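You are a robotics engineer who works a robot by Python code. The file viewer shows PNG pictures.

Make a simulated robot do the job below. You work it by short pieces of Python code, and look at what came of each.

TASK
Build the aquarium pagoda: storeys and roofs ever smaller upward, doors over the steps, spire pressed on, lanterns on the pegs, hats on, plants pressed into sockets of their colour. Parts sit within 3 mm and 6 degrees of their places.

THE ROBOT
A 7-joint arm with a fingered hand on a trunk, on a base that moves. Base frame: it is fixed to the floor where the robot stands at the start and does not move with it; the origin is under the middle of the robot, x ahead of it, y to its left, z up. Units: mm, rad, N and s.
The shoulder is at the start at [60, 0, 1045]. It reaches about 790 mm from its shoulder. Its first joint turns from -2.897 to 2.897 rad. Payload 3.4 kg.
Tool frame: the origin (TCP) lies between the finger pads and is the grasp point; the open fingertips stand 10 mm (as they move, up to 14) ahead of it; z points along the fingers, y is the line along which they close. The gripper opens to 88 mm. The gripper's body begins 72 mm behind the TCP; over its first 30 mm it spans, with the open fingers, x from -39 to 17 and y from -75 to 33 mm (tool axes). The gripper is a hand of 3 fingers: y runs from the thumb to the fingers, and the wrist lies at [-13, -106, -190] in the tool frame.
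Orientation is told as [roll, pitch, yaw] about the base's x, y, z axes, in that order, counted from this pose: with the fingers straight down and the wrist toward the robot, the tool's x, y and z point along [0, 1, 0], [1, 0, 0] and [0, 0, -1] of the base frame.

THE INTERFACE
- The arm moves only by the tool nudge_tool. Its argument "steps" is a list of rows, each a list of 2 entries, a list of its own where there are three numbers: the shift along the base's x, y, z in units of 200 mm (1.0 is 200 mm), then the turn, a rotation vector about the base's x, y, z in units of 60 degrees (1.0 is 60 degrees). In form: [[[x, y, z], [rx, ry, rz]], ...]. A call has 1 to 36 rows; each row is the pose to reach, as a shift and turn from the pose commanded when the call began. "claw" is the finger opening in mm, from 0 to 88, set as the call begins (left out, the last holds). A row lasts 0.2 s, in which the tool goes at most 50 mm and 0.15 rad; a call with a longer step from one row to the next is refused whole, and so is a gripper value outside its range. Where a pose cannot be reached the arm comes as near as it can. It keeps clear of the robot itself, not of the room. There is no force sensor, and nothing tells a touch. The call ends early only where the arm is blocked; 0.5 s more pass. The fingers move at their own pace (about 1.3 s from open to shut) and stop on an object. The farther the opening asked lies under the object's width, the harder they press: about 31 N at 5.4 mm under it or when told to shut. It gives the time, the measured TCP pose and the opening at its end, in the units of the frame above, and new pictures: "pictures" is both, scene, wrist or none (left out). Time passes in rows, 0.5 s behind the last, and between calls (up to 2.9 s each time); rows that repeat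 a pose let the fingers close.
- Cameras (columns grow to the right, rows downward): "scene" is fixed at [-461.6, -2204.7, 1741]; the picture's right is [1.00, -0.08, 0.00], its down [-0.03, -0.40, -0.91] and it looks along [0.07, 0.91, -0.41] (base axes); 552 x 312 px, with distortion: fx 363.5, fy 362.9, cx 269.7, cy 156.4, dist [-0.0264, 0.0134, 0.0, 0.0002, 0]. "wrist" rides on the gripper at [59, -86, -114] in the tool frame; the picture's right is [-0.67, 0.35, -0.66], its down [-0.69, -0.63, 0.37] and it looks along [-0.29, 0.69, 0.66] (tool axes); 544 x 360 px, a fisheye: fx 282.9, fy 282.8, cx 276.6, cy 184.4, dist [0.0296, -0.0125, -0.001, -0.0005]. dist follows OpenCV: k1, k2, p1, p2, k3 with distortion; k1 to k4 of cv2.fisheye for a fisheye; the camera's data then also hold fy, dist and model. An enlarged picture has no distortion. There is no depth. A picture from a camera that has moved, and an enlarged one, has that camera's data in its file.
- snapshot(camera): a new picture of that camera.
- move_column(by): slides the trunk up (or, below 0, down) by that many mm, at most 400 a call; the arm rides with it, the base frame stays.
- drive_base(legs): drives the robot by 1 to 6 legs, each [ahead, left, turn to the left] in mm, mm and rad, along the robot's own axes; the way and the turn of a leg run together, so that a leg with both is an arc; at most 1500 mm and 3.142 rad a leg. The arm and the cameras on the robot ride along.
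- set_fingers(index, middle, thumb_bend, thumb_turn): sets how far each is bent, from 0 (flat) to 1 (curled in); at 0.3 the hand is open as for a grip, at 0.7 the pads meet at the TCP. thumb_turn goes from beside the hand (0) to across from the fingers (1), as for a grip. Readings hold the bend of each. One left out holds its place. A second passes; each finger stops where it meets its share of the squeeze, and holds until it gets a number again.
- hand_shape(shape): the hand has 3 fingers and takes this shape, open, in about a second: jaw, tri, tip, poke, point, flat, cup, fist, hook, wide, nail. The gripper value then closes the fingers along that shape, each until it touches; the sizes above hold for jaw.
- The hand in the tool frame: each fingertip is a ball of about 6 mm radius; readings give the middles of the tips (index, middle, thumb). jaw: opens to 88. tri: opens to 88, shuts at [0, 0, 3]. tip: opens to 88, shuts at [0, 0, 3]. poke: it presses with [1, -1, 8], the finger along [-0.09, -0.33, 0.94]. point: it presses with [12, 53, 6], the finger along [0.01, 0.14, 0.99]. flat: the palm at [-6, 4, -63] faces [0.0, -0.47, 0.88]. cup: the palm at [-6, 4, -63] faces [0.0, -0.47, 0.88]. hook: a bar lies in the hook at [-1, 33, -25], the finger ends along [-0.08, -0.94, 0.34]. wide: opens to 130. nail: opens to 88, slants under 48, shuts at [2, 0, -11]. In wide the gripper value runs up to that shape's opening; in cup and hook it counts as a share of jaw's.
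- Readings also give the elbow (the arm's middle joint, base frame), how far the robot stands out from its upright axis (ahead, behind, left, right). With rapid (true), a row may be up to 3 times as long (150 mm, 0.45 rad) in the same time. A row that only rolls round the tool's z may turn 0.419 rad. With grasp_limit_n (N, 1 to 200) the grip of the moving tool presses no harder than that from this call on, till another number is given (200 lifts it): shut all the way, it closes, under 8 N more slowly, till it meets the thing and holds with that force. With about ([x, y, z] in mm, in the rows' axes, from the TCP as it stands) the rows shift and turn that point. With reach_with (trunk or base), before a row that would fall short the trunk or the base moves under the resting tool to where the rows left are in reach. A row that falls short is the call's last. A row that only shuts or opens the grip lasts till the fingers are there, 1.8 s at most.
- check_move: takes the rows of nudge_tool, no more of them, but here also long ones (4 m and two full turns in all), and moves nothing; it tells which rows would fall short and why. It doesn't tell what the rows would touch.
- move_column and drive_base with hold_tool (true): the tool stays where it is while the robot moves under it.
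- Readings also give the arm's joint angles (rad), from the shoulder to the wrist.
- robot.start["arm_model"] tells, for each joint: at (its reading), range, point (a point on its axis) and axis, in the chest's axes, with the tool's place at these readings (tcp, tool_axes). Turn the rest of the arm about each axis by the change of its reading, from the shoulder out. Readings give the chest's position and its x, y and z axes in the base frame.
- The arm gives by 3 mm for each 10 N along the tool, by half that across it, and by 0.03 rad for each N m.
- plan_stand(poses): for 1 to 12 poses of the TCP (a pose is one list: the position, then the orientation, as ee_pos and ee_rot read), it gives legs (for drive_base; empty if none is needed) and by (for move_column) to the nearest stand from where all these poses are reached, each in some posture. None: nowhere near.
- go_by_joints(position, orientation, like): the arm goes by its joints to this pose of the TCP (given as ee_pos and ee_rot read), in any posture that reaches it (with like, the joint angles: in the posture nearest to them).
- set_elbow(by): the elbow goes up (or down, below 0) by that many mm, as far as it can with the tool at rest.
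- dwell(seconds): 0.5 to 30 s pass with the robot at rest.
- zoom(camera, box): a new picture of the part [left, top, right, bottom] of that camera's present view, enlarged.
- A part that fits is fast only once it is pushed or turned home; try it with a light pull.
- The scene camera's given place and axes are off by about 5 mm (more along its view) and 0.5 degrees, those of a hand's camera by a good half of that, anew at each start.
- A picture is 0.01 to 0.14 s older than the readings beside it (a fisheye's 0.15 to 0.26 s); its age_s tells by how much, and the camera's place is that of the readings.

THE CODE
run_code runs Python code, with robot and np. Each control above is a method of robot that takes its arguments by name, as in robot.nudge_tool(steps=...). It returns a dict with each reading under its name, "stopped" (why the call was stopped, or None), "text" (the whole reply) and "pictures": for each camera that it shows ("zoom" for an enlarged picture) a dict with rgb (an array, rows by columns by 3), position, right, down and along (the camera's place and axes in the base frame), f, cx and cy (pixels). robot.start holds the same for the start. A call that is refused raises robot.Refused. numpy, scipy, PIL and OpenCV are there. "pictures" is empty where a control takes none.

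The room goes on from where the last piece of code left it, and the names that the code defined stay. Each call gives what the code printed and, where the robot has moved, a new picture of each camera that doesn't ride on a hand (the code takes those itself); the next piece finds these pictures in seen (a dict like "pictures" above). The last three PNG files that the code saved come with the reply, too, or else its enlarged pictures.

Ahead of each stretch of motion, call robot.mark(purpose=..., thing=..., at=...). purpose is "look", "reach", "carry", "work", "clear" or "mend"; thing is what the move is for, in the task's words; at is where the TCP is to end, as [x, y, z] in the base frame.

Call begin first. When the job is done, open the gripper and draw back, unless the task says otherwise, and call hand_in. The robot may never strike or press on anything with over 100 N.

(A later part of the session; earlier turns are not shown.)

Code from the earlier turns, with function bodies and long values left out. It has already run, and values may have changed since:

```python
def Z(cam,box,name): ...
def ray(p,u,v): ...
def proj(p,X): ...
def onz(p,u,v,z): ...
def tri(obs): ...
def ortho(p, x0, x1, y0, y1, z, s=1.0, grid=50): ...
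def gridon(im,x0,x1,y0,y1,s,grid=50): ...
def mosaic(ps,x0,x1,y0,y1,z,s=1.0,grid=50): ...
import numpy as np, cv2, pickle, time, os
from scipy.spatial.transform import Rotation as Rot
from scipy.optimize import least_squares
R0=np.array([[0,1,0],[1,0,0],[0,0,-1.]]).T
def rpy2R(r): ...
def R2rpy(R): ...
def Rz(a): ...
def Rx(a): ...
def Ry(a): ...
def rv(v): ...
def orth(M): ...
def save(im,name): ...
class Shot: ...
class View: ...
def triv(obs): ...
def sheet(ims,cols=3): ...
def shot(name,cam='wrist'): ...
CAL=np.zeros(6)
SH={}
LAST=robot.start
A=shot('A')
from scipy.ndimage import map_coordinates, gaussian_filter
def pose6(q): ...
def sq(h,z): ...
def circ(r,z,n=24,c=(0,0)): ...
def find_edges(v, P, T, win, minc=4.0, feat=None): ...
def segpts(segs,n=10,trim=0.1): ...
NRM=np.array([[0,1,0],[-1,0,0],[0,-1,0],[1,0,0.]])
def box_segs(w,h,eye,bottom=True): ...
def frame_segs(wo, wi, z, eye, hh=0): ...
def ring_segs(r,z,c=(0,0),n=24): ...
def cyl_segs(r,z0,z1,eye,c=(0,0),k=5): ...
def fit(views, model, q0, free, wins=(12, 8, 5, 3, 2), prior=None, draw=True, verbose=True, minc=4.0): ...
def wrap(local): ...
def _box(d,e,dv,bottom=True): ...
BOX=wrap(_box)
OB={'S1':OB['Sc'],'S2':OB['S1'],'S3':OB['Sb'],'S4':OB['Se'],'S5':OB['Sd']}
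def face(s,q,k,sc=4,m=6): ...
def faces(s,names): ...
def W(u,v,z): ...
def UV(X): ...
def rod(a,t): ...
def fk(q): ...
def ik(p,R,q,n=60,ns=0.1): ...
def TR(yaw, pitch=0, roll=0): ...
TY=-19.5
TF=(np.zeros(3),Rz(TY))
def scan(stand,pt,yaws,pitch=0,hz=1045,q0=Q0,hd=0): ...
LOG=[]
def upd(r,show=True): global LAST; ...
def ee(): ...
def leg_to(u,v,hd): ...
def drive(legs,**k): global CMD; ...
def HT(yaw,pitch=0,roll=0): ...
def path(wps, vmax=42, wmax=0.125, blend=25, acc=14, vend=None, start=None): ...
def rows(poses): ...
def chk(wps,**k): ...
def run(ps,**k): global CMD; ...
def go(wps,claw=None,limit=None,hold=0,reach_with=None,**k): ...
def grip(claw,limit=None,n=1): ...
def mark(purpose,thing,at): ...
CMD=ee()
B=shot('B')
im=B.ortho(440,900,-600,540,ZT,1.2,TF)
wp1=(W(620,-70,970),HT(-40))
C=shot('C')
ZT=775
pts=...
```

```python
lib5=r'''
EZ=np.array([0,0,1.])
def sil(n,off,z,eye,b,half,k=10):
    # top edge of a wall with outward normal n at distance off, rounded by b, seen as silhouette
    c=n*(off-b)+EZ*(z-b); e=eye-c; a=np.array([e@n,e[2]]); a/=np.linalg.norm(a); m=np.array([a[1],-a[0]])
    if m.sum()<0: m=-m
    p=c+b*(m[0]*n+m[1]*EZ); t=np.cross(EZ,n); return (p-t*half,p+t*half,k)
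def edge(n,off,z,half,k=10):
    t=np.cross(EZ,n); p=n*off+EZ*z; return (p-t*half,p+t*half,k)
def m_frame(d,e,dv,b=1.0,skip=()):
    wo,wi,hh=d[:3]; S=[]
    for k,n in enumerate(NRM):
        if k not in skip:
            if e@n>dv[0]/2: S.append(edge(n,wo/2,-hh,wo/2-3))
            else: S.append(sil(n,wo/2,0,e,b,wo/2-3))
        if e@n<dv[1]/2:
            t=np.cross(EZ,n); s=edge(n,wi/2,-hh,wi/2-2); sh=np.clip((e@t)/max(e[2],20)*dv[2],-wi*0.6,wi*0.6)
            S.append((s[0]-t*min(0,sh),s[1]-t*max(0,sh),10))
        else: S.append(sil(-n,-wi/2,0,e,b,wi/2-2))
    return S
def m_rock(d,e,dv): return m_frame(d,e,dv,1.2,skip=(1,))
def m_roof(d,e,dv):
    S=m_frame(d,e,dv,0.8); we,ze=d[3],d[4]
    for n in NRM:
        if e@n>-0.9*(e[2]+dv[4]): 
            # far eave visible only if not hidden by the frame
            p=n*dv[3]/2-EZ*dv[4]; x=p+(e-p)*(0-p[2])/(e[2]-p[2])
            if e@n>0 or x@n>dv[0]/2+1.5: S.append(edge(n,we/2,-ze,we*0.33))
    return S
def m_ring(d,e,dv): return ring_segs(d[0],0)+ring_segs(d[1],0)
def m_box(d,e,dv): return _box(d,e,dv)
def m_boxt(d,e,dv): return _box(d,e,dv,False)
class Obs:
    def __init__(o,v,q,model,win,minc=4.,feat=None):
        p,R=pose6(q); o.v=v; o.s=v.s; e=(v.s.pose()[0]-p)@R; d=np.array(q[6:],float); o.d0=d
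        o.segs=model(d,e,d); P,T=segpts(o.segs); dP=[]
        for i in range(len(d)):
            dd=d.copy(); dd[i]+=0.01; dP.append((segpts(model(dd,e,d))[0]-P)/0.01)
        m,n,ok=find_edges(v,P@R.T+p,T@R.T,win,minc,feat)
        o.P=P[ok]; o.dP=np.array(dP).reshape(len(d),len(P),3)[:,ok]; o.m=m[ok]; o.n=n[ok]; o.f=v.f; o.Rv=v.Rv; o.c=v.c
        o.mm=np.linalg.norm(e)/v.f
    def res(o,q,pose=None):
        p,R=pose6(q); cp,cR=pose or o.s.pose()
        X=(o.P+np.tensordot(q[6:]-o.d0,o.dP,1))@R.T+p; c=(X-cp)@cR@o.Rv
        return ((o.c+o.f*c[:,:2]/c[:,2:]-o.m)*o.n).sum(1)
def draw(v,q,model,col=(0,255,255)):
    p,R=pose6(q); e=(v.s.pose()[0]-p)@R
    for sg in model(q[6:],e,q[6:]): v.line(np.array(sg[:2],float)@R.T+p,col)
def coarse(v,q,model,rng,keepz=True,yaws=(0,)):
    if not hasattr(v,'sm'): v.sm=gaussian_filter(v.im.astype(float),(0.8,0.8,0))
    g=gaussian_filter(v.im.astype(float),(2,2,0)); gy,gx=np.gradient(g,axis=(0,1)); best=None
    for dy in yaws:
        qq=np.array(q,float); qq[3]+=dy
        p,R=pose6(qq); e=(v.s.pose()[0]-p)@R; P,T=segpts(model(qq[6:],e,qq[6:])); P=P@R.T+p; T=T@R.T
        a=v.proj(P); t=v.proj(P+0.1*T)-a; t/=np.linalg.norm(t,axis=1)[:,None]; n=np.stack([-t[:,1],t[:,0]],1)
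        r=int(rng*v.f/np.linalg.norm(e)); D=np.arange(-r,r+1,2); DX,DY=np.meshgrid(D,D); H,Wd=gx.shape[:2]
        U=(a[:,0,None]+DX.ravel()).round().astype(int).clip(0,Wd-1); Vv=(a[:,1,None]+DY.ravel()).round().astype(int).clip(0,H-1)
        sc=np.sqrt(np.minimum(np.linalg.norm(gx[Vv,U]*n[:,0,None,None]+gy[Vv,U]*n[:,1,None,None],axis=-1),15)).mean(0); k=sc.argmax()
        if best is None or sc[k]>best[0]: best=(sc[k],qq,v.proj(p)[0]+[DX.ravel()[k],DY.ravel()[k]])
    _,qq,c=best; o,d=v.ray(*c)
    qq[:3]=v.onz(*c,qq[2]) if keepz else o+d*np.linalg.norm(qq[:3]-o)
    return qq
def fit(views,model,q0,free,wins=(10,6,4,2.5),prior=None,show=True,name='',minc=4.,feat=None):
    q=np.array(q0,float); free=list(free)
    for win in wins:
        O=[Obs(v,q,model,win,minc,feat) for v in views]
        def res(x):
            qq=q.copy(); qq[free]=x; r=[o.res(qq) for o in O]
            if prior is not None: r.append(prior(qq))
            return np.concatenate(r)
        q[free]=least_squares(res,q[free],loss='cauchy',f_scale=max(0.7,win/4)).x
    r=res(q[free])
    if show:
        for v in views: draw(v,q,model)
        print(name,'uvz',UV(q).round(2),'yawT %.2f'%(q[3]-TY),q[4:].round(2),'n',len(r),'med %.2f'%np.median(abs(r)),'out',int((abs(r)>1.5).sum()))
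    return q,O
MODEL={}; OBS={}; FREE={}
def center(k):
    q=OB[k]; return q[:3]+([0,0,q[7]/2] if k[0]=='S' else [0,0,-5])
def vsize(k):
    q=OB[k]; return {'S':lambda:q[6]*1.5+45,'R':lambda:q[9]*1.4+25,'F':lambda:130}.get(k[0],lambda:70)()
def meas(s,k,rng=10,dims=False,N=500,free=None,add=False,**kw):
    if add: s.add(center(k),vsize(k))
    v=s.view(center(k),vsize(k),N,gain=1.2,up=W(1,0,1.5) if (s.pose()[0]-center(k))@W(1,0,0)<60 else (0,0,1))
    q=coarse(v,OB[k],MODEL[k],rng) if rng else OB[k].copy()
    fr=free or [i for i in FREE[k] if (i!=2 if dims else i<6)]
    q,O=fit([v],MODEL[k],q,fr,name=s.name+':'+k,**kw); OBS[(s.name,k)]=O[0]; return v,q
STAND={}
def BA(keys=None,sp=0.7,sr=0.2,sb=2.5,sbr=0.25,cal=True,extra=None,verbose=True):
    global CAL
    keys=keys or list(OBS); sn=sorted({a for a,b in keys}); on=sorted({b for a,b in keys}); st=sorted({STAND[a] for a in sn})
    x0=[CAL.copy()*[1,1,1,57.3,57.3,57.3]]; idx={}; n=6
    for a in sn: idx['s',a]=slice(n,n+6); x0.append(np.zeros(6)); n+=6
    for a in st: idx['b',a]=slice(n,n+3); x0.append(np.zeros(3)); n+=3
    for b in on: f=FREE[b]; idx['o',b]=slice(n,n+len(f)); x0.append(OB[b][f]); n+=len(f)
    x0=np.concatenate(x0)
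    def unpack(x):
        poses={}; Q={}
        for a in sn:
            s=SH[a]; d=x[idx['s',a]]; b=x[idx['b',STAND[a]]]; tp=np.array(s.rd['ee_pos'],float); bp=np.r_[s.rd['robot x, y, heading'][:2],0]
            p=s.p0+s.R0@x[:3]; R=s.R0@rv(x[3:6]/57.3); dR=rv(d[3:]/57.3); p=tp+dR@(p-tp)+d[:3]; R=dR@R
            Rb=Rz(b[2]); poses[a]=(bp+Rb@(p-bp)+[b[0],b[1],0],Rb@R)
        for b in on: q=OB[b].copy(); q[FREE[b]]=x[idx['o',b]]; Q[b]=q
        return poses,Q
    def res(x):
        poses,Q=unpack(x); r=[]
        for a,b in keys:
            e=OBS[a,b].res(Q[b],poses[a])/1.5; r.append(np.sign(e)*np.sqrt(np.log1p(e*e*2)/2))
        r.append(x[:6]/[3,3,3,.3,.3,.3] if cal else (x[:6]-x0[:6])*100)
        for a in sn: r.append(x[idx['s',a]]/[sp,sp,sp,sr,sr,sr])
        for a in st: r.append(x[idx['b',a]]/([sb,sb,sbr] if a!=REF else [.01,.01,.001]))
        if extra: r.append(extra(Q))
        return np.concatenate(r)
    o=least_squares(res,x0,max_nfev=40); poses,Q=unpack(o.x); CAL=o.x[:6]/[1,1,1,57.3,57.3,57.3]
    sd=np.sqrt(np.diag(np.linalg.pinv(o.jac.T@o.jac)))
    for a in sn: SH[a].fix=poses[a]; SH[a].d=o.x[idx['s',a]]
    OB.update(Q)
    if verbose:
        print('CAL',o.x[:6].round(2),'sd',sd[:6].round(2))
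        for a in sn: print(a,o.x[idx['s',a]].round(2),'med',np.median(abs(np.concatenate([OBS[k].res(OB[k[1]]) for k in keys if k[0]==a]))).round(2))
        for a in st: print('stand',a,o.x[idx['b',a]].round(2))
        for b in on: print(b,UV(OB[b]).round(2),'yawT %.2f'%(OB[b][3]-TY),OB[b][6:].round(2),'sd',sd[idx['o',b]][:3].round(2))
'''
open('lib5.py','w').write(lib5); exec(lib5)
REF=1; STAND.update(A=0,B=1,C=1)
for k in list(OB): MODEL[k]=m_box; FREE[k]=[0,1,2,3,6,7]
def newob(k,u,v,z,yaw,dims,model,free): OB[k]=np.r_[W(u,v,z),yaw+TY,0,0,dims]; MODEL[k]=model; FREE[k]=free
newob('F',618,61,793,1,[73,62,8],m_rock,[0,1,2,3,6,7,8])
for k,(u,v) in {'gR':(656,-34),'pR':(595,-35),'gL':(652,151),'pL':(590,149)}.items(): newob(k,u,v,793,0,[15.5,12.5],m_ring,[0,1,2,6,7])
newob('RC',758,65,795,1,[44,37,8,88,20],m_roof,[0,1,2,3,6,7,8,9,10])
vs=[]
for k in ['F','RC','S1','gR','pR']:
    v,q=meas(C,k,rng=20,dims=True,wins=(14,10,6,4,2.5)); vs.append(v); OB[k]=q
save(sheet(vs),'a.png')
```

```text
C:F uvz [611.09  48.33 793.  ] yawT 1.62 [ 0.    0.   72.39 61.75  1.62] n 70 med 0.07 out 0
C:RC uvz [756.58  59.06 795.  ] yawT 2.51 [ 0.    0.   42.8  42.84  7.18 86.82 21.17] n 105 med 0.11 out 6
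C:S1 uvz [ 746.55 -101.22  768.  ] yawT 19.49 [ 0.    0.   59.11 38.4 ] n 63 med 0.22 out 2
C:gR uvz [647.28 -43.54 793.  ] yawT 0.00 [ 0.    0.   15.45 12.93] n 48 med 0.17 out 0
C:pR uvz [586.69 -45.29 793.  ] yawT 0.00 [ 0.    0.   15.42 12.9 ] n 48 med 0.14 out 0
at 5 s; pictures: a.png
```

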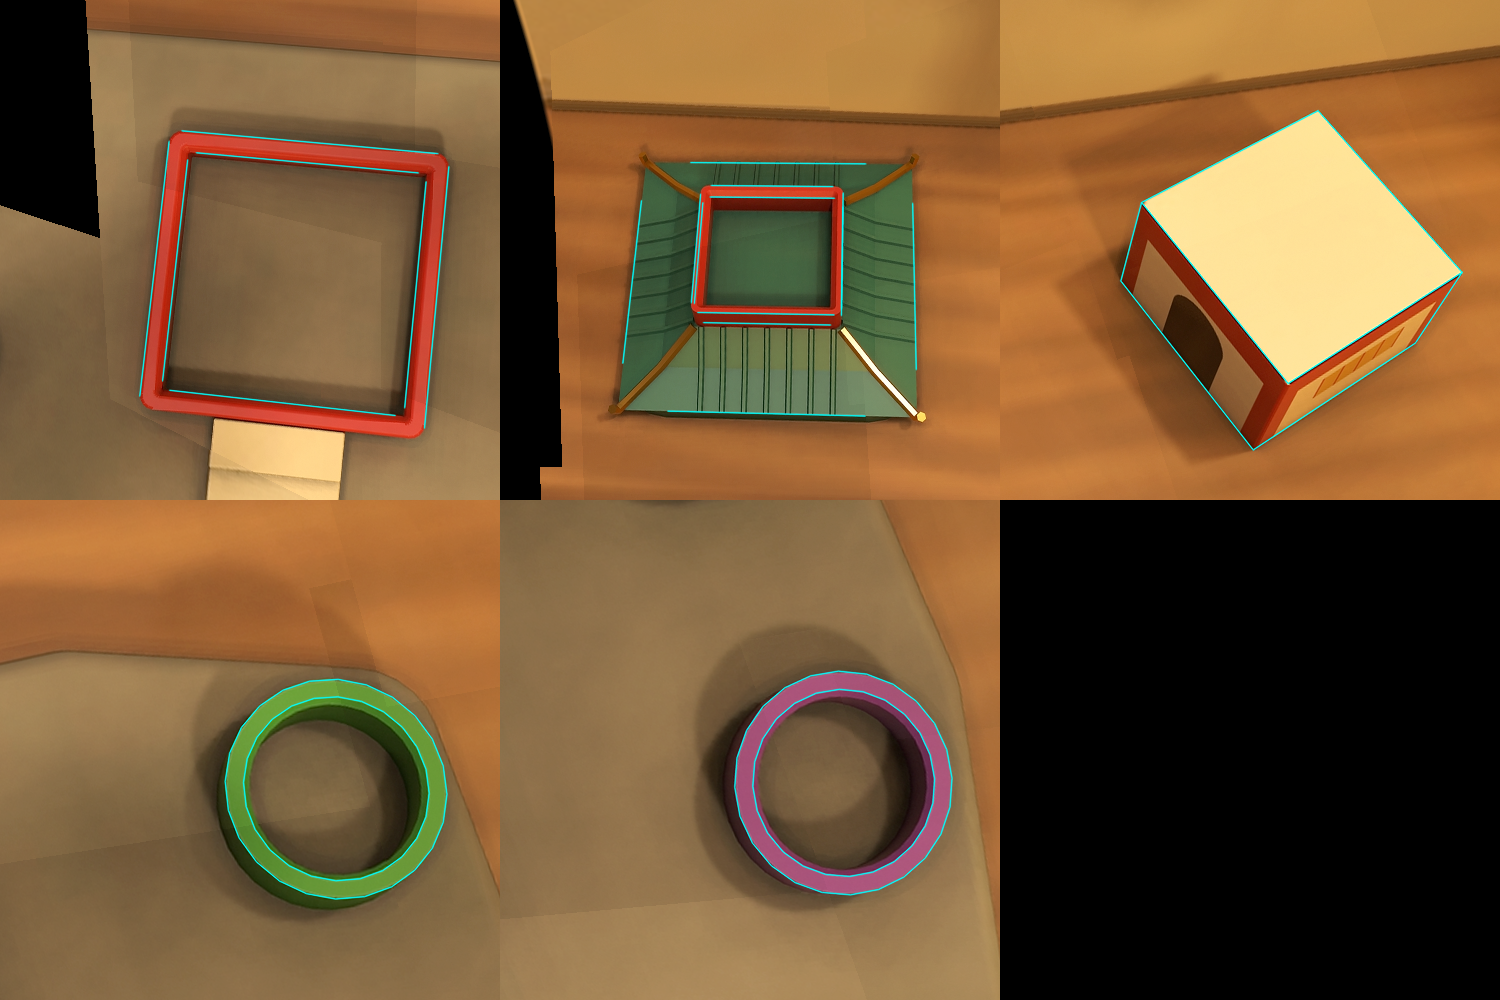

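```python
lib6=r'''
def chroma(pr): return (160*(pr[...,0]-pr[...,1])/(pr[...,0]+pr[...,1]+6))[...,None]
def cseg(s): return (s[0],s[1],s[2] if len(s)>2 else 10,'c')
def m_rock(d,e,dv): return [cseg(s) for s in m_frame(d,e,dv,1.2,skip=(1,))]
def m_roof(d,e,dv):
    S=[cseg(s) for s in m_frame(d,e,dv,0.9)]; we,ze=d[3],d[4]
    for k,n in enumerate(NRM):   # outer foot of the frame lies a little lower than its floor
        if e@n>dv[0]/2:
            for i,s in enumerate(S):
                if abs(s[0]@n-d[0]/2)<1e-6 and abs(s[1]@n-d[0]/2)<1e-6 and s[0][2]<-2: S[i]=cseg(edge(n,d[0]/2,-d[5],d[0]/2-4))
    for n in NRM:
        p=n*dv[3]/2-EZ*dv[4]; x=p+(e-p)*(0-p[2])/(e[2]-p[2])
        if e@n>0 or x@n>dv[0]/2+1.0: S.append(edge(n,we/2,-ze,we*0.3))
    return S
class Obs(Obs):
    def __init__(o,v,q,model,win,minc=4.,feat=None):
        p,R=pose6(q); o.v=v; o.s=v.s; e=(v.s.pose()[0]-p)@R; d=np.array(q[6:],float); o.d0=d
        o.segs=model(d,e,d); P,T=segpts(o.segs); dP=[]
        fl=np.concatenate([[len(s)>3]*(s[2] if len(s)>2 else 10) for s in o.segs])
        for i in range(len(d)):
            dd=d.copy(); dd[i]+=0.01; dP.append((segpts(model(dd,e,d))[0]-P)/0.01)
        m,n,ok=find_edges(v,P@R.T+p,T@R.T,win,minc,feat)
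        if fl.any():
            m2,n2,ok2=find_edges(v,P@R.T+p,T@R.T,win,minc,chroma); m[fl]=m2[fl]; ok[fl]=ok2[fl]
        o.P=P[ok]; o.dP=np.array(dP).reshape(len(d),len(P),3)[:,ok]; o.m=m[ok]; o.n=n[ok]; o.f=v.f; o.Rv=v.Rv; o.c=v.c
        o.mm=np.linalg.norm(e)/v.f
'''
open('lib6.py','w').write(lib6); exec(lib6)
MODEL['F']=m_rock; OB['F'][6:]=[72,61,7]
newob('RC',756,59,797,2.5,[43,36,8,86,20,9],m_roof,[0,1,2,3,6,7,8,9,10,11])
vs=[]
for k in ['F','RC']:
    v,q=meas(C,k,rng=0,free=[0,1,3,6,7] if k=='F' else [0,1,3,6,7,8,9,10,11],wins=(10,6,4,2.5)); vs.append(v); OB[k]=q
newob('gL',645,143,793,0,[15.45,12.9],m_ring,[0,1,2,6,7]); newob('pL',585,141,793,0,[15.45,12.9],m_ring,[0,1,2,6,7])
for s in (A,B):
    for k in ['F','RC','gR','pR','gL','pL']:
        v,q=meas(s,k,rng=25,N=300 if k[0] in 'gp' else 400); q,O=fit([v],MODEL[k],q,[i for i in FREE[k] if i!=2],wins=(4,3,2),show=False); OBS[s.name,k]=O[0]
        if s is B and k in('F','RC') or k=='gL': vs.append(v)
    for k in ['S1','S2','S3','S4','S5']: meas(s,k,rng=10,dims=True,N=400)
save(sheet(vs),'a.png')
BA()
```

```text
C:F uvz [611.02  48.25 793.  ] yawT 1.70 [ 0.    0.   72.71 61.69  7.  ] n 70 med 0.25 out 0
C:RC uvz [755.54  58.92 797.  ] yawT 2.55 [ 0.    0.   43.   35.91  9.42 86.26 21.22  9.15] n 115 med 0.13 out 6
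A:F uvz [626.07  56.8  788.97] yawT 1.62 [ 0.    0.   72.71 61.69  7.  ] n 66 med 0.50 out 6
A:RC uvz [767.43  64.87 793.31] yawT 2.28 [ 0.    0.   43.   35.91  9.42 86.26 21.22  9.15] n 105 med 0.21 out 15
A:gR uvz [666.85 -33.   786.22] yawT 0.00 [ 0.    0.   15.45 12.93] n 43 med 0.11 out 1
A:pR uvz [605.26 -35.03 787.04] yawT 0.00 [ 0.    0.   15.42 12.9 ] n 38 med 0.08 out 0
A:gL uvz [661.12 152.92 786.51] yawT 0.00 [ 0.    0.   15.45 12.9 ] n 39 med 0.10 out 0
A:pL uvz [600.78 151.69 786.06] yawT 0.00 [ 0.    0.   15.45 12.9 ] n 39 med 0.12 out 1
A:S1 uvz [756.7  -94.49 768.  ] yawT 19.49 [ 0.    0.   58.49 37.3 ] n 56 med 0.13 out 1
A:S2 uvz [553.05 356.53 768.  ] yawT 0.99 [ 0.    0.   52.89 36.86] n 63 med 0.33 out 2
A:S3 uvz [762.45 167.51 768.  ] yawT -4.38 [ 0.    0.   46.95 36.73] n 62 med 0.28 out 1
A:S4 uvz [ 596.11 -218.5   768.  ] yawT -21.02 [ 0.    0.   40.69 36.69] n 61 med 0.20 out 3
A:S5 uvz [ 557.66 -154.39  768.  ] yawT 15.46 [ 0.    0.   34.48 36.82] n 56 med 0.21 out 1
B:F uvz [623.2   55.66 786.17] yawT 1.65 [ 0.    0.   72.71 61.69  7.  ] n 66 med 0.49 out 6
B:RC uvz [764.35  64.34 791.27] yawT 2.45 [ 0.    0.   43.   35.91  9.42 86.26 21.22  9.15] n 96 med 0.24 out 2
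B:gR uvz [662.48 -35.2  784.18] yawT 0.00 [ 0.    0.   15.45 12.93] n 47 med 0.16 out 4
B:pR uvz [601.51 -37.08 784.55] yawT 0.00 [ 0.    0.   15.42 12.9 ] n 44 med 0.10 out 1
B:gL uvz [657.7  151.74 782.81] yawT 0.00 [ 0.    0.   15.45 12.9 ] n 39 med 0.13 out 0
B:pL uvz [596.7  149.76 783.11] yawT 0.00 [ 0.    0.   15.45 12.9 ] n 41 med 0.12 out 1
B:S1 uvz [752.04 -94.87 768.  ] yawT 19.89 [ 0.    0.   58.25 37.23] n 62 med 0.20 out 4
B:S2 uvz [548.9  353.33 768.  ] yawT 1.27 [ 0.    0.   52.56 36.54] n 64 med 0.29 out 0
B:S3 uvz [756.93 165.42 768.  ] yawT -4.49 [ 0.    0.   46.59 36.45] n 60 med 0.21 out 1
B:S4 uvz [ 592.82 -218.63  768.  ] yawT -21.05 [ 0.    0.   40.47 36.74] n 57 med 0.14 out 0
B:S5 uvz [ 554.56 -154.89  768.  ] yawT 15.64 [ 0.    0.   34.3  36.77] n 62 med 0.17 out 2
CAL [ 1.21  0.04  1.17 -0.11 -0.17 -0.04] sd [2.67 2.24 2.67 0.18 0.15 0.19]
A [ 0.11  0.01 -0.54  0.04  0.06  0.  ] med 0.24
B [-0.04  0.02  0.83 -0.03 -0.05 -0.03] med 0.21
C [-0.08 -0.03 -0.29  0.09  0.04  0.04] med 0.28
stand 0 [1.46 0.11 0.09]
stand 1 [-0. -0. -0.]
F [609.44  46.82 805.64] yawT 1.71 [69.5  59.32  7.71] sd [2.35 2.53 3.52]
RC [750.28  57.59 803.57] yawT 2.41 [42.12 35.22  8.82 83.72 19.79  8.04] sd [2.59 2.61 3.53]
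S1 [739.84 -96.71 779.92] yawT 19.60 [56.66 36.29] sd [2.02 2.03 3.59]
S2 [542.52 339.73 780.27] yawT 1.15 [51.11 35.74] sd [3.72 3.98 3.83]
S3 [744.24 156.23 780.45] yawT -4.49 [45.19 35.54] sd [3.15 3.02 3.7 ]
S4 [ 584.63 -216.92  780.77] yawT -20.99 [39.28 35.71] sd [1.58 1.63 3.65]
S5 [ 547.55 -154.98  780.69] yawT 15.56 [33.3  35.85] sd [1.72 1.82 3.65]
gL [638.89 136.15 806.17] yawT 0.00 [14.62 12.19] sd [2.82 2.9  3.59]
gR [643.9  -40.66 806.68] yawT 0.00 [14.67 12.27] sd [2.06 2.17 3.51]
pL [580.97 134.21 806.8 ] yawT 0.00 [14.62 12.18] sd [2.77 2.91 3.6 ]
pR [586.26 -42.37 806.91] yawT 0.00 [14.65 12.25] sd [2.02 2.17 3.51]
at 5 s; pictures: a.png
```

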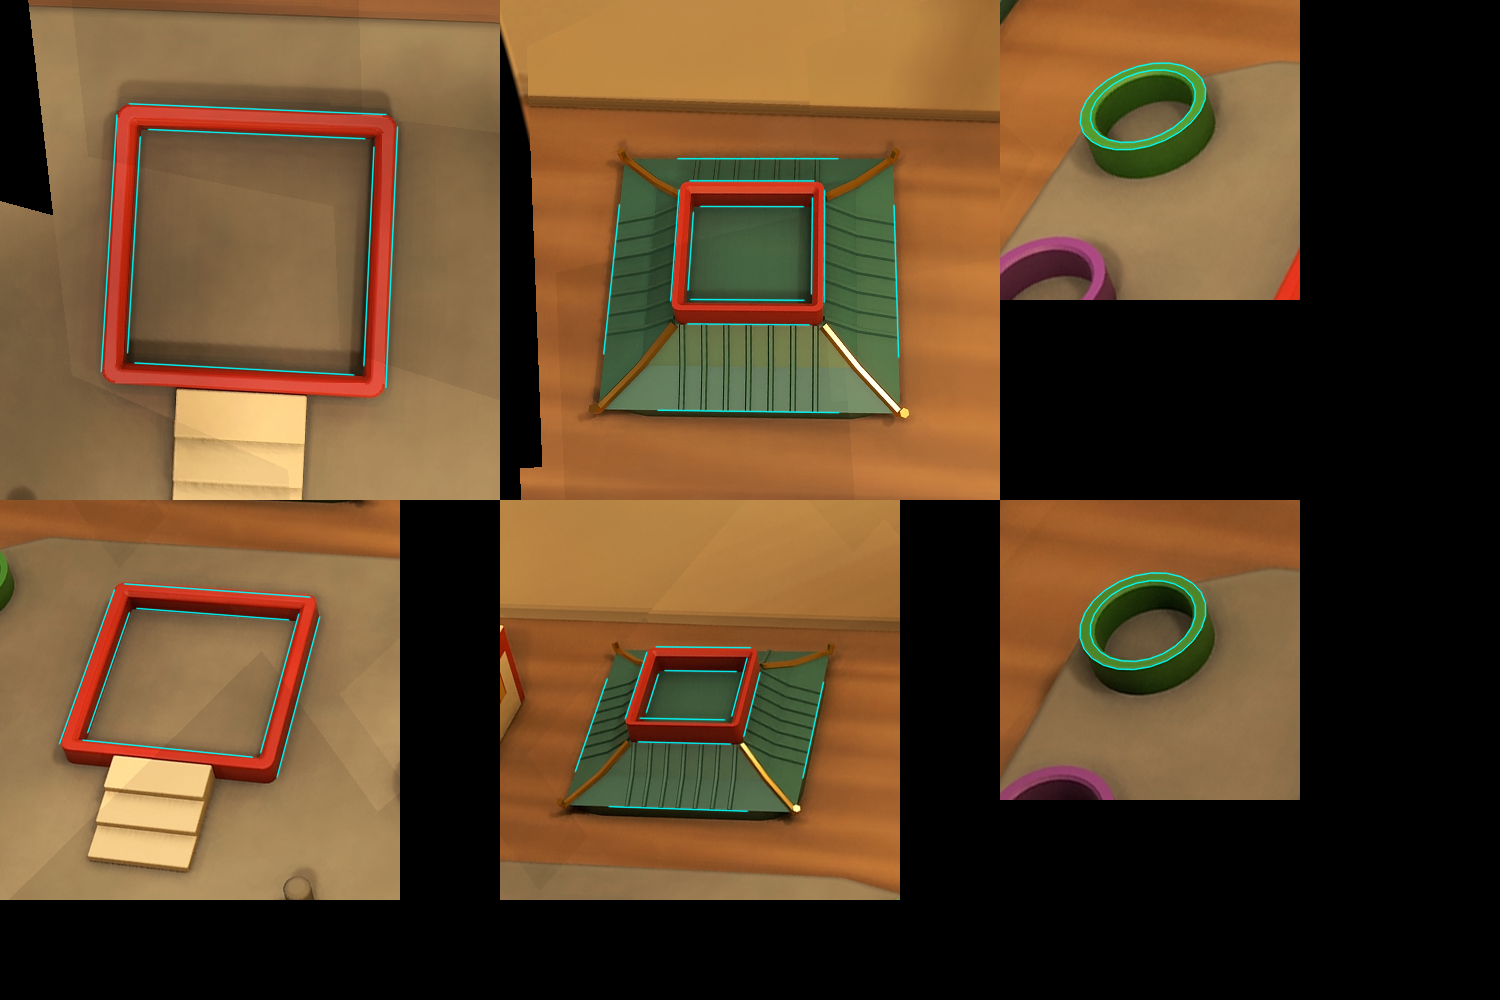

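```python
def chroma(pr): return (0.8*(pr[...,0]-1.25*pr[...,1]))[...,None]
ZT=780.3
v=C.view(W(810,-60,ZT),200,500,gain=1.2,up=W(1,0,1.5))
for u in (800,810,820): v.line([W(u,-200,ZT),W(u,100,ZT)])
save(v.out,'b.png')
q=OB['S1']
go([(q[:3]+[0,0,80],HT(q[3]-TY-90))],claw=76)
D=shot('D'); STAND['D']=1; save(D.full,'a.png')
```

```text
t 7.0 stop None uvz [741.1 -95.4 861.1] rpy(T) [  0.    0.  -70.4] gap 74.4 q [-0.11  0.89 -0.59  1.39 -0.18  0.6   1.16] elb [ 443.  139. 1186.] chestz 1045.6
   n 7 err(uvz) [1.2 1.3 1.2] rot [0. 0. 0.]
at 7 s; pictures: scene, b.png, a.png
```

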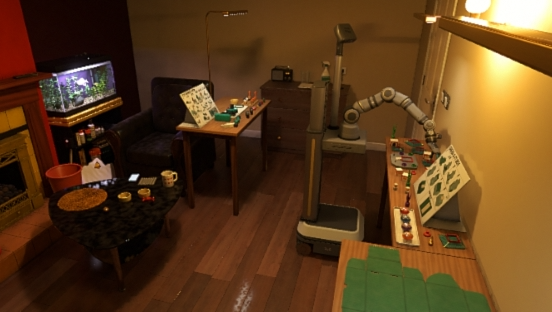

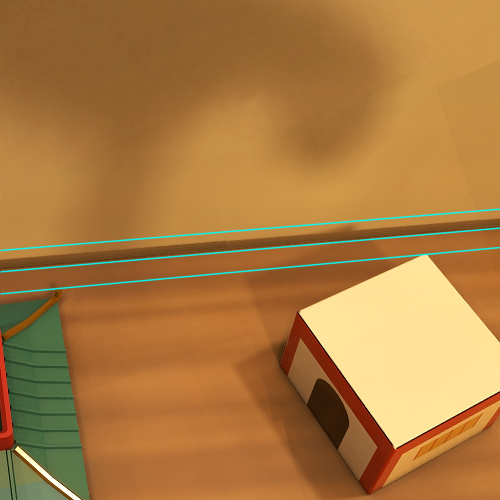

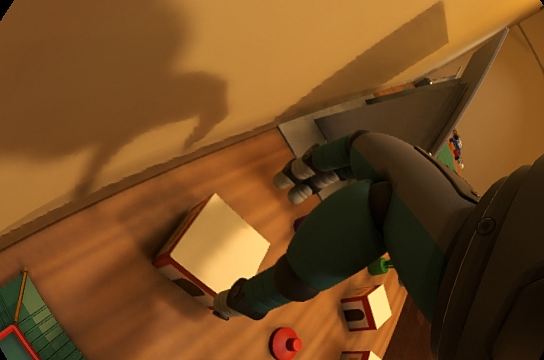

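```python
lib7=r'''
CAMT=np.array([59,-86,-114.])
def toolpose(s):
    # true tool pose consistent with the shot's camera pose
    tp=np.array(s.rd['ee_pos'],float); tR=rpy2R(s.rd['ee_rot']); p,R=s.pose()
    return p-R@MOUNT_R().T@MOUNT_P(), R@MOUNT_R().T
def MOUNT_R(): return MR0@rv(CAL[3:])
def MOUNT_P(): return MP0+MR0@CAL[:3]
def setpose(s,tp,tR): s.fix=(tp+tR@MOUNT_P(),tR@MOUNT_R())
def capsules(s):
    t=np.array(s.rd['fingertips'],float); C=[]
    def cap(a,b,r0,r1):
        for x in np.linspace(0,1,10): C.append((np.array(a)*(1-x)+np.array(b)*x,r0*(1-x)+r1*x))
    tb=np.array([-1,-24,-78.]); a=t[2]; bend=np.array([0,-max(0,(a[1]+45))*0.28,0])
    m1=a+(tb-a)*0.2+bend*0.7; m2=a+(tb-a)*0.5+bend
    cap(a+[0,0,1.5],m1,8,10); cap(m1,m2,10,11); cap(m2,tb,12,16)
    for a,b in ((t[0],[9,22,-68.]),(t[1],[-12,22,-64.])):
        k=max(0,50-a[1]); m1=a+[0.5,3+k*0.22,-14]; m2=a+[1,4+k*0.42,-33]
        cap(a,m1,7.5,9); cap(m1,m2,9,10); cap(m2,b,10,11)
    return C
def handmask(v):
    tp,tR=toolpose(v.s); m=np.zeros(v.im.shape[:2],np.uint8); cp=v.s.pose()[0]
    for c,r in capsules(v.s):
        X=tp+tR@c; cc=v.s.cam(X)@v.Rv
        if cc[0,2]<10: continue
        q=v.proj(X)[0]; cv2.circle(m,(int(q[0]),int(q[1])),int(r*v.f/cc[0,2]*np.linalg.norm(cc)/cc[0,2]),1,-1)
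    v.mask=(m>0)|(cv2.dilate((v.im.sum(2)==0).astype(np.uint8),np.ones((15,15)))>0)
    cs,_=cv2.findContours(m,cv2.RETR_EXTERNAL,cv2.CHAIN_APPROX_NONE); cv2.drawContours(v.out,cs,-1,(90,90,255),1)
    return v
def oview(s,k,N=500,add=False,q=None,size=None):
    if q is not None: old=OB[k]; OB[k]=q
    c=center(k); sz=size or vsize(k)
    if q is not None: OB[k]=old
    if add:
        d=np.linalg.norm(c-s.pose()[0]); uv=s.fullpx(s.cam(c))[0]; h=max(35,0.55*sz/d*s.full['f'])
        s.cover([max(0,uv[0]-h),max(0,uv[1]-h),min(544,uv[0]+h),min(360,uv[1]+h)],130)
    e=s.pose()[0]-c; up=(0,0,1) if np.hypot(e[0],e[1])>0.35*e[2] else W(1,0,0.5)
    return handmask(s.view(c,sz,N,gain=1.2,up=up))
def meas(s,k,rng=6,dims=False,N=500,free=None,add=False,store=True,**kw):
    v=oview(s,k,N,add)
    q=coarse(v,OB[k],MODEL[k],rng) if rng else OB[k].copy()
    fr=free or [i for i in FREE[k] if (i!=2 if dims else i<6)]
    q,O=fit([v],MODEL[k],q,fr,name=s.name+':'+k,**kw)
    if store: OBS[(s.name,k)]=O[0]
    return v,q
'''
open('lib7.py','w').write(lib7); exec(lib7)
ms=[(rpy2R(s.rd['ee_rot']).T@(s.p0-s.rd['ee_pos']),rpy2R(s.rd['ee_rot']).T@s.R0) for s in (A,B,C,D)]
for m in ms: print(m[0],np.degrees(Rot.from_matrix(m[1]@ms[0][1].T).as_rotvec()))
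MP0=np.mean([m[0] for m in ms],0); MR0=orth(np.mean([m[1] for m in ms],0))
vs=[]
for s in (A,B,C):
    for k in ('F','RC'): v,q=meas(s,k,rng=0,dims=True,wins=(4,3,2),N=500 if s is C else 400)
vs.append(v)
for k in ('S1','S4'):
    v,q=meas(D,k,add=True); vs.append(v)
save(sheet(vs),'a.png')
BA()
```

```text
[  58.3   -84.47 -114.37] [0. 0. 0.]
[  59.17  -85.45 -113.97] [ 0.01 -0.01 -0.07]
[  58.87  -85.5  -114.86] [-0.17  0.   -0.08]
[  58.45  -85.6  -114.5 ] [-0.    0.02 -0.08]
A:F uvz [610.06  47.44 805.64] yawT 1.63 [ 0.    0.   68.34 61.15  9.5 ] n 64 med 0.18 out 5
A:RC uvz [750.43  57.58 803.57] yawT 2.18 [ 0.    0.   41.72 36.17  9.5  83.5  19.86  8.56] n 107 med 0.25 out 0
B:F uvz [609.92  47.21 805.64] yawT 1.65 [ 0.    0.   68.81 60.42  9.3 ] n 68 med 0.28 out 0
B:RC uvz [750.15  57.51 803.57] yawT 2.33 [ 0.    0.   41.89 35.81  9.25 83.63 19.62  8.24] n 110 med 0.26 out 0
C:F uvz [609.5   46.83 805.64] yawT 1.73 [ 0.    0.   69.33 59.83 10.19] n 70 med 0.08 out 0
C:RC uvz [750.75  57.65 803.57] yawT 2.50 [ 0.    0.   41.41 37.37 11.41 84.13 20.88  9.81] n 109 med 0.17 out 0
D:S1 uvz [740.49 -98.14 780.8 ] yawT 19.56 [ 0.    0.   56.66 36.29] n 43 med 0.40 out 1
D:S4 uvz [ 586.15 -217.33  782.27] yawT -21.30 [ 0.    0.   39.28 35.71] n 38 med 0.29 out 2
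CAL [ 2.45  0.89  1.86 -0.12 -0.16 -0.01] sd [2.37 2.06 2.4  0.18 0.14 0.19]
A [ 0.09  0.03 -0.56  0.04  0.07  0.  ] med 0.22
B [-0.08  0.11  0.84 -0.02 -0.03 -0.05] med 0.21
C [ 0.08 -0.46 -0.08  0.02  0.05  0.01] med 0.27
D [-0.08  0.33 -0.19  0.03 -0.06  0.04] med 0.35
stand 0 [1.12 0.33 0.08]
stand 1 [-0. -0. -0.]
F [609.06  44.73 806.84] yawT 1.64 [69.16 59.29  8.03] sd [1.98 1.8  3.24]
RC [749.36  55.32 805.13] yawT 2.34 [41.41 36.28  9.87 83.44 19.93  8.78] sd [2.04 1.97 3.24]
S1 [739.02 -98.46 781.05] yawT 19.56 [56.5  36.26] sd [1.47 1.49 3.26]
S2 [542.55 337.13 781.46] yawT 1.11 [51.   35.66] sd [3.44 2.99 3.55]
S3 [743.51 153.79 781.75] yawT -4.53 [45.07 35.44] sd [2.68 2.31 3.4 ]
S4 [ 584.32 -218.31  781.72] yawT -21.05 [39.23 35.58] sd [1.12 1.1  3.28]
S5 [ 547.31 -156.47  781.67] yawT 15.52 [33.23 35.77] sd [1.33 1.24 3.31]
gL [638.52 133.91 807.3 ] yawT 0.00 [14.59 12.16] sd [2.45 2.12 3.32]
gR [643.4  -42.48 807.76] yawT 0.00 [14.63 12.24] sd [1.63 1.54 3.23]
pL [580.78 132.04 807.88] yawT 0.00 [14.58 12.15] sd [2.44 2.1  3.33]
pR [585.94 -44.14 807.95] yawT 0.00 [14.61 12.21] sd [1.65 1.52 3.23]
at 7 s; pictures: a.png
```

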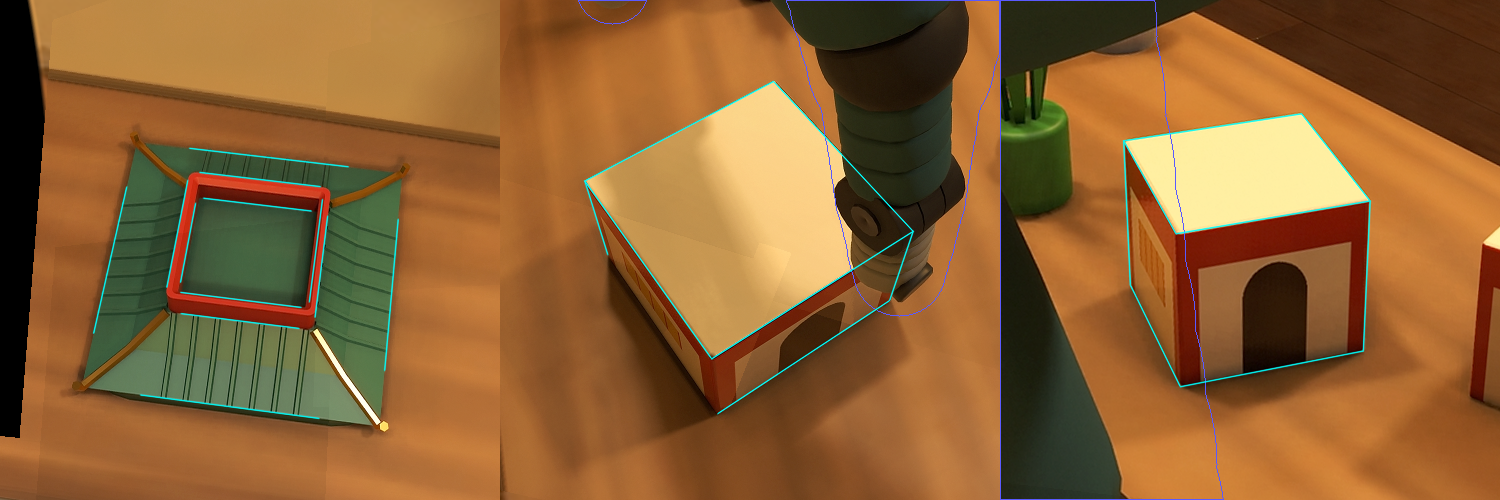

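```python
lib8=r'''
OFF=[np.zeros(3),np.eye(3)]
def sync(s):
    tp,tR=toolpose(s); OFF[0]=CMD[0]-tp; OFF[1]=CMD[1]@tR.T
    print('OFF',UV(OFF[0]).round(2),np.degrees(Rz(-TY)@Rot.from_matrix(OFF[1]).as_rotvec()).round(2))
def cmd(p,R): return (np.array(p,float)+OFF[0],OFF[1]@R)
CURSTAND=1
def snap(name):
    s=shot(name); STAND[name]=CURSTAND; s.cmd=CMD; return s
def q2T(q): return pose6(q)
def T2q(p,R,dims):
    a=Rot.from_matrix(R).as_euler('ZXY',degrees=True); return np.r_[p,a,dims]
def intool(s,q):
    tp,tR=toolpose(s); p,R=pose6(q); return tR.T@(p-tp),tR.T@R
def fromtool(s,G,dims):
    tp,tR=toolpose(s); return T2q(tp+tR@G[0],tR@G[1],dims)
def toolfor(G,p,R):
    tR=R@G[1].T; return p-tR@G[0],tR
def showG(G): print('in tool',G[0].round(2),'rot',np.degrees(Rot.from_matrix(R0@G[1]).as_euler('ZXY')).round(2))
'''
open('lib8.py','w').write(lib8); exec(lib8)
D.cmd=CMD; sync(D)
q=OB['S1']; Rg=HT(q[3]-TY-90); pg=q[:3]+[0,0,28.5]+Rg@[1,0,0]
go([cmd(pg,Rg)],vmax=25,acc=10)
grip(0,limit=15)
E=snap('E'); v,q=meas(E,'S1',add=True,free=[0,1,2,3,4,5],store=False); showG(intool(E,q)); save(sheet([v,E.full['rgb']]),'a.png')
```

```text
OFF [-0.72 -1.9  -0.99] [-0.09  0.04 -0.07]
t 8.6 stop None uvz [ 741.6 -100.2  821.7] rpy(T) [  0.5   1.5 -70.3] gap 75.4 q [-0.06  0.98 -0.55  1.35 -0.15  0.55  1.16] elb [ 461.  126. 1163.] chestz 1044.1
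   n 5 err(uvz) [ 2.3 -0.2 13.1] rot [ 1.72 -0.01  0.22]
time_s: 8.6
ee_pos: [665.6, -342.0, 821.7]
ee_rot: [0.009, 0.027, -1.567]
finger_gap: 75.4
shape: jaw
bend: [0.36, 0.36, 0.35, 0.98]
fingertips: [[5.2, 43.4, 3.8], [-9.1, 43.7, 3.1], [0.2, -52.0, 0.7]]
joint angles: [-0.058, 0.979, -0.546, 1.354, -0.147, 0.548, 1.162]
elbow: [476.4, -34.6, 1163.4]
joints allow a turn about the tool's z of: [0.873, -2.269]
trunk travel left (down, up): [-518.0, 72.0]
robot x, y, heading: [201.2, 64.2, -0.332]
stands out: [612.0, 270.0, 279.0, 300.0]
chest position: [200.0, 66.0, 1044.1]
chest axes: [[0.9456, -0.3252, 0.0015], [0.3252, 0.9456, -0.0006], [-0.0013, 0.0011, 1.0]]
Traceback (most recent call last):
  File "code21", line 25, in <module>
    go([cmd(pg,Rg)],vmax=25,acc=10)
    ~~^^^^^^^^^^^^^^^^^^^^^^^^^^^^^
RuntimeError: stopped
at 9 s; pictures: scene
```

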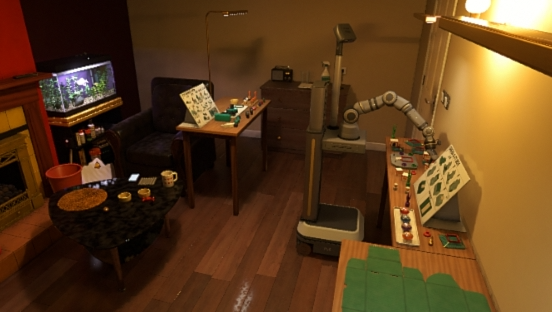

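```python
print(LOG[-2]['fingertips'],LOG[-2]['bend'],LOG[-2]['text'])
E=snap('E'); v,q=meas(E,'S1',add=True,free=[0,1,2,3,4,5],store=False); showG(intool(E,q))
S2_=shot('S_E','scene'); S2_.add(ee()[0]+[0,0,60],300)
save(sheet([v,E.full['rgb'],S2_.view(ee()[0]+[0,0,60],300,500,gain=1.5)]),'a.png')
```

```text
[[5.2, 43.4, 3.8], [-9.1, 43.7, 3.1], [-0.7, -44.9, 2.6]] [0.36, 0.36, 0.37, 0.98] time_s: 7.0
ee_pos: [666.7, -337.3, 861.1]
ee_rot: [0.0, 0.0, -1.569]
finger_gap: 74.4
shape: jaw
bend: [0.36, 0.36, 0.37, 0.98]
fingertips: [[5.2, 43.4, 3.8], [-9.1, 43.7, 3.1], [-0.7, -44.9, 2.6]]
joint angles: [-0.112, 0.887, -0.586, 1.391, -0.175, 0.604, 1.161]
elbow: [464.4, -16.5, 1186.5]
joints allow a turn about the tool's z of: [0.873, -2.269]
trunk travel left (down, up): [-518.0, 72.0]
robot x, y, heading: [201.2, 64.2, -0.332]
stands out: [612.0, 270.0, 279.0, 294.0]
chest position: [200.5, 66.1, 1045.6]
chest axes: [[0.9457, -0.3252, -0.0001], [0.3252, 0.9457, -0.0004], [0.0002, 0.0003, 1.0]]
E:S1 uvz [734.24 -94.77 780.16] yawT 19.51 [-2.21  0.43 56.5  36.26] n 8 med 0.13 out 0
in tool [-5.52 -6.65 40.37] rot [89.79 -3.78  0.93]
at 9 s; pictures: a.png
```

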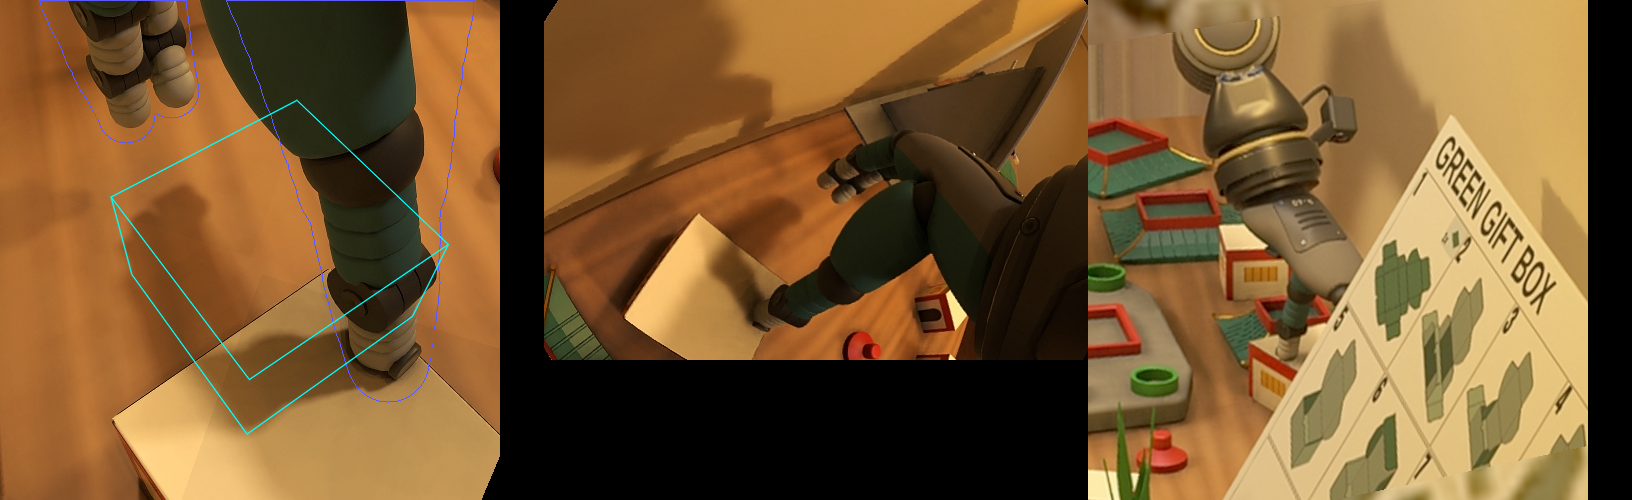

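```python
E.cover([60,190,280,360],110)
v=E.view(W(720,-45,800),170,700,gain=1.3,up=W(1,0,0.5)); 
im=E.ortho(660,820,-130,90,817.3,4,TF); save(gridon(im,660,820,-130,90,4,20),'b.png')
im=D.ortho(660,820,-130,90,817.3,4,TF); save(gridon(im,660,820,-130,90,4,20),'c.png')
```

```text
at 9 s; pictures: b.png, c.png
```

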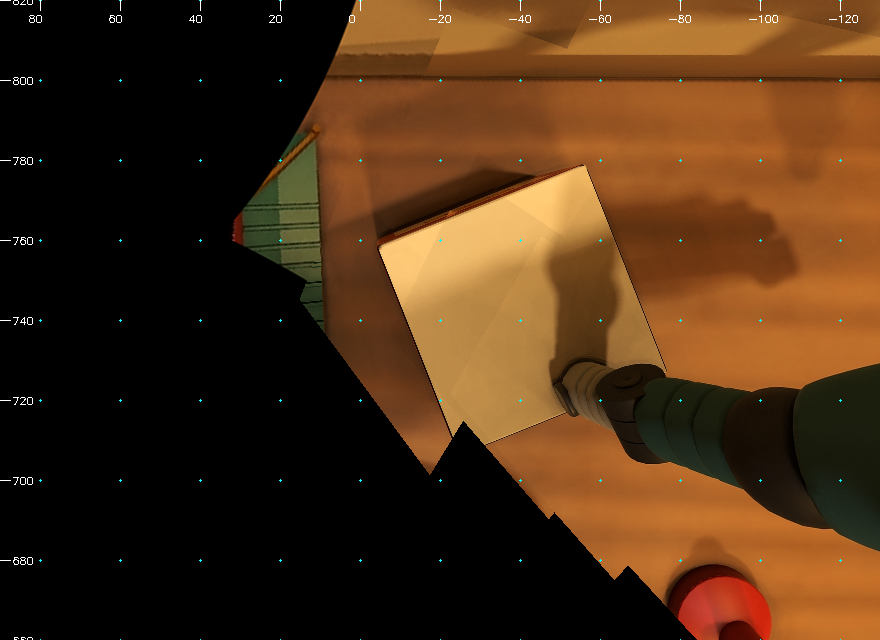

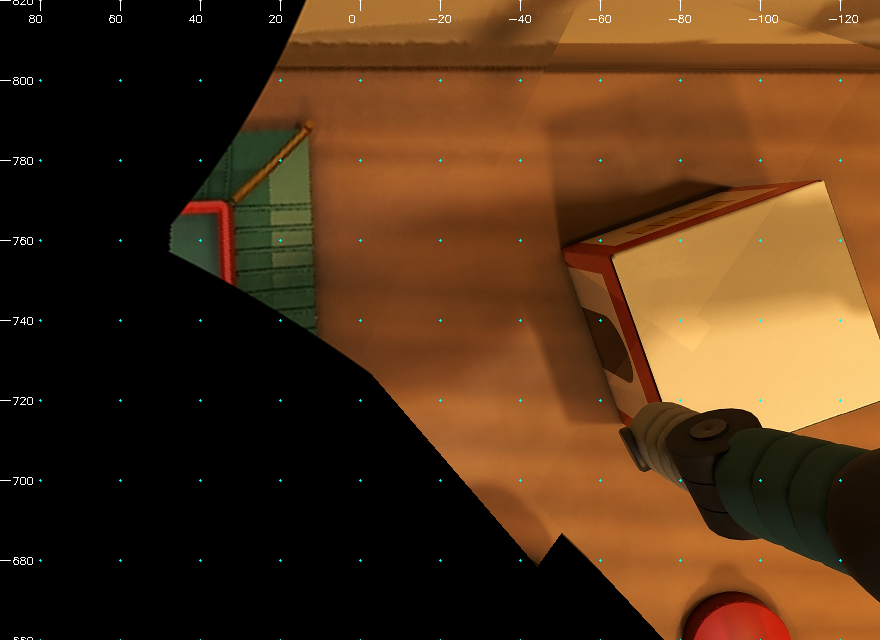

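```python
OB['S1a']=OB['S1'].copy(); MODEL['S1a']=m_box; FREE['S1a']=FREE['S1']
for k in [k for k in OBS if k[1]=='S1']: OBS[k[0],'S1a']=OBS.pop(k)
OB['S1'][:2]=W(742,-41,0)[:2]; OB['S1'][3]=21+TY
v,q=meas(E,'S1',rng=4,store=False); OB['S1']=q
Rg=HT(q[3]-TY-90); pg=q[:3]+[0,0,28.5]+Rg@[1,0,0]
mark('mend','largest storey',pg)
wps=[(CMD[0]+[0,0,40],CMD[1]),cmd(pg+[0,0,32],Rg)]
go(wps,vmax=25,acc=12,blend=8)
F_=snap('F'); v2,q=meas(F_,'S1',add=True); showG(intool(F_,q)); print(LAST['fingertips']); save(sheet([v,v2,F_.full['rgb']]),'a.png')
```

```text
E:S1 uvz [742.49 -40.89 779.26] yawT 21.57 [ 0.    0.   56.5  36.26] n 39 med 0.26 out 2
t 10.2 stop None uvz [743.9 -42.  839.1] rpy(T) [ -0.1  -0.2 -68.7] gap 76.0 q [-0.26  0.91 -0.62  1.47 -0.18  0.57  1.27] elb [ 449.  166. 1183.] chestz 1044.9
   n 6 err(uvz) [1.2 0.4 0.3] rot [-0.09 -0.05 -0.18]
F:S1 uvz [743.5  -41.88 780.42] yawT 24.94 [ 0.    0.   56.5  36.26] n 41 med 0.24 out 0
in tool [-0.71 -0.09 59.72] rot [93.64  0.19  0.01]
[[5.2, 43.4, 3.8], [-9.1, 43.7, 3.1], [0.3, -45.2, 2.8]]
at 10 s; pictures: scene, a.png
```

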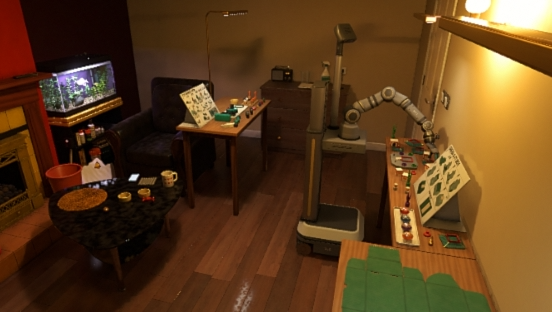

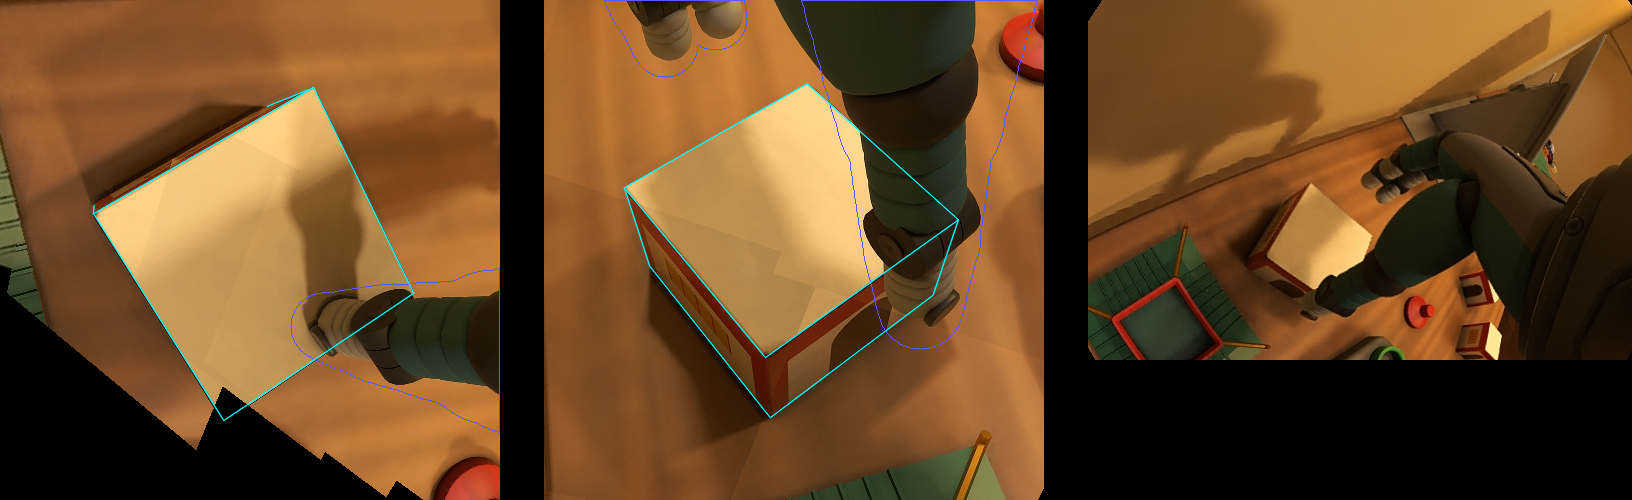

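```python
OB['S1']=q; sync(F_)
Rg=HT(q[3]-TY-90); pg=q[:3]+[0,0,28.5]+Rg@[1,0,0]
mark('reach','largest storey',pg)
go([cmd(pg,Rg)],vmax=15,acc=10)
if abs(ee()[0][2]-CMD[0][2])<3:
    grip(0,limit=15)
G_=snap('G'); v,q=meas(G_,'S1',add=True,free=[0,1,2,3,4,5],store=False); showG(intool(G_,q)); save(sheet([v,G_.full['rgb']]),'a.png')
```

```text
OFF [-1.41 -0.88 -1.36] [0.08 0.13 0.2 ]
t 11.4 stop None uvz [744.  -42.1 806. ] rpy(T) [ -0.1   0.2 -64.9] gap 76.0 q [-0.23  0.96 -0.59  1.48 -0.19  0.48  1.24] elb [ 455.  168. 1169.] chestz 1044.9
   n 4 err(uvz) [ 1.   0.3 -1.6] rot [ 0.08  0.07 -0.04]
t 13.2 stop None uvz [744.1 -41.9 806.1] rpy(T) [ -0.1   0.2 -65. ] gap 54.2 q [-0.23  0.96 -0.59  1.48 -0.18  0.48  1.24] elb [ 459.  168. 1171.] chestz 1044.9
   n 1 err(uvz) [ 1.1  0.4 -1.5] rot [ 0.1   0.02 -0.16]
   tips [[4.6, 29.6, 3.4], [-9.1, 31.8, 3.0], [-0.2, -34.8, 3.5]] bend [0.48, 0.48, 0.43, 0.99]
G:S1 uvz [741.63 -42.17 781.67] yawT 25.30 [ 0.43 -0.01 56.5  36.26] n 36 med 0.17 out 0
in tool [-2.89 -0.48 27.01] rot [90.22  0.2  -0.04]
at 13 s; pictures: scene, a.png
```

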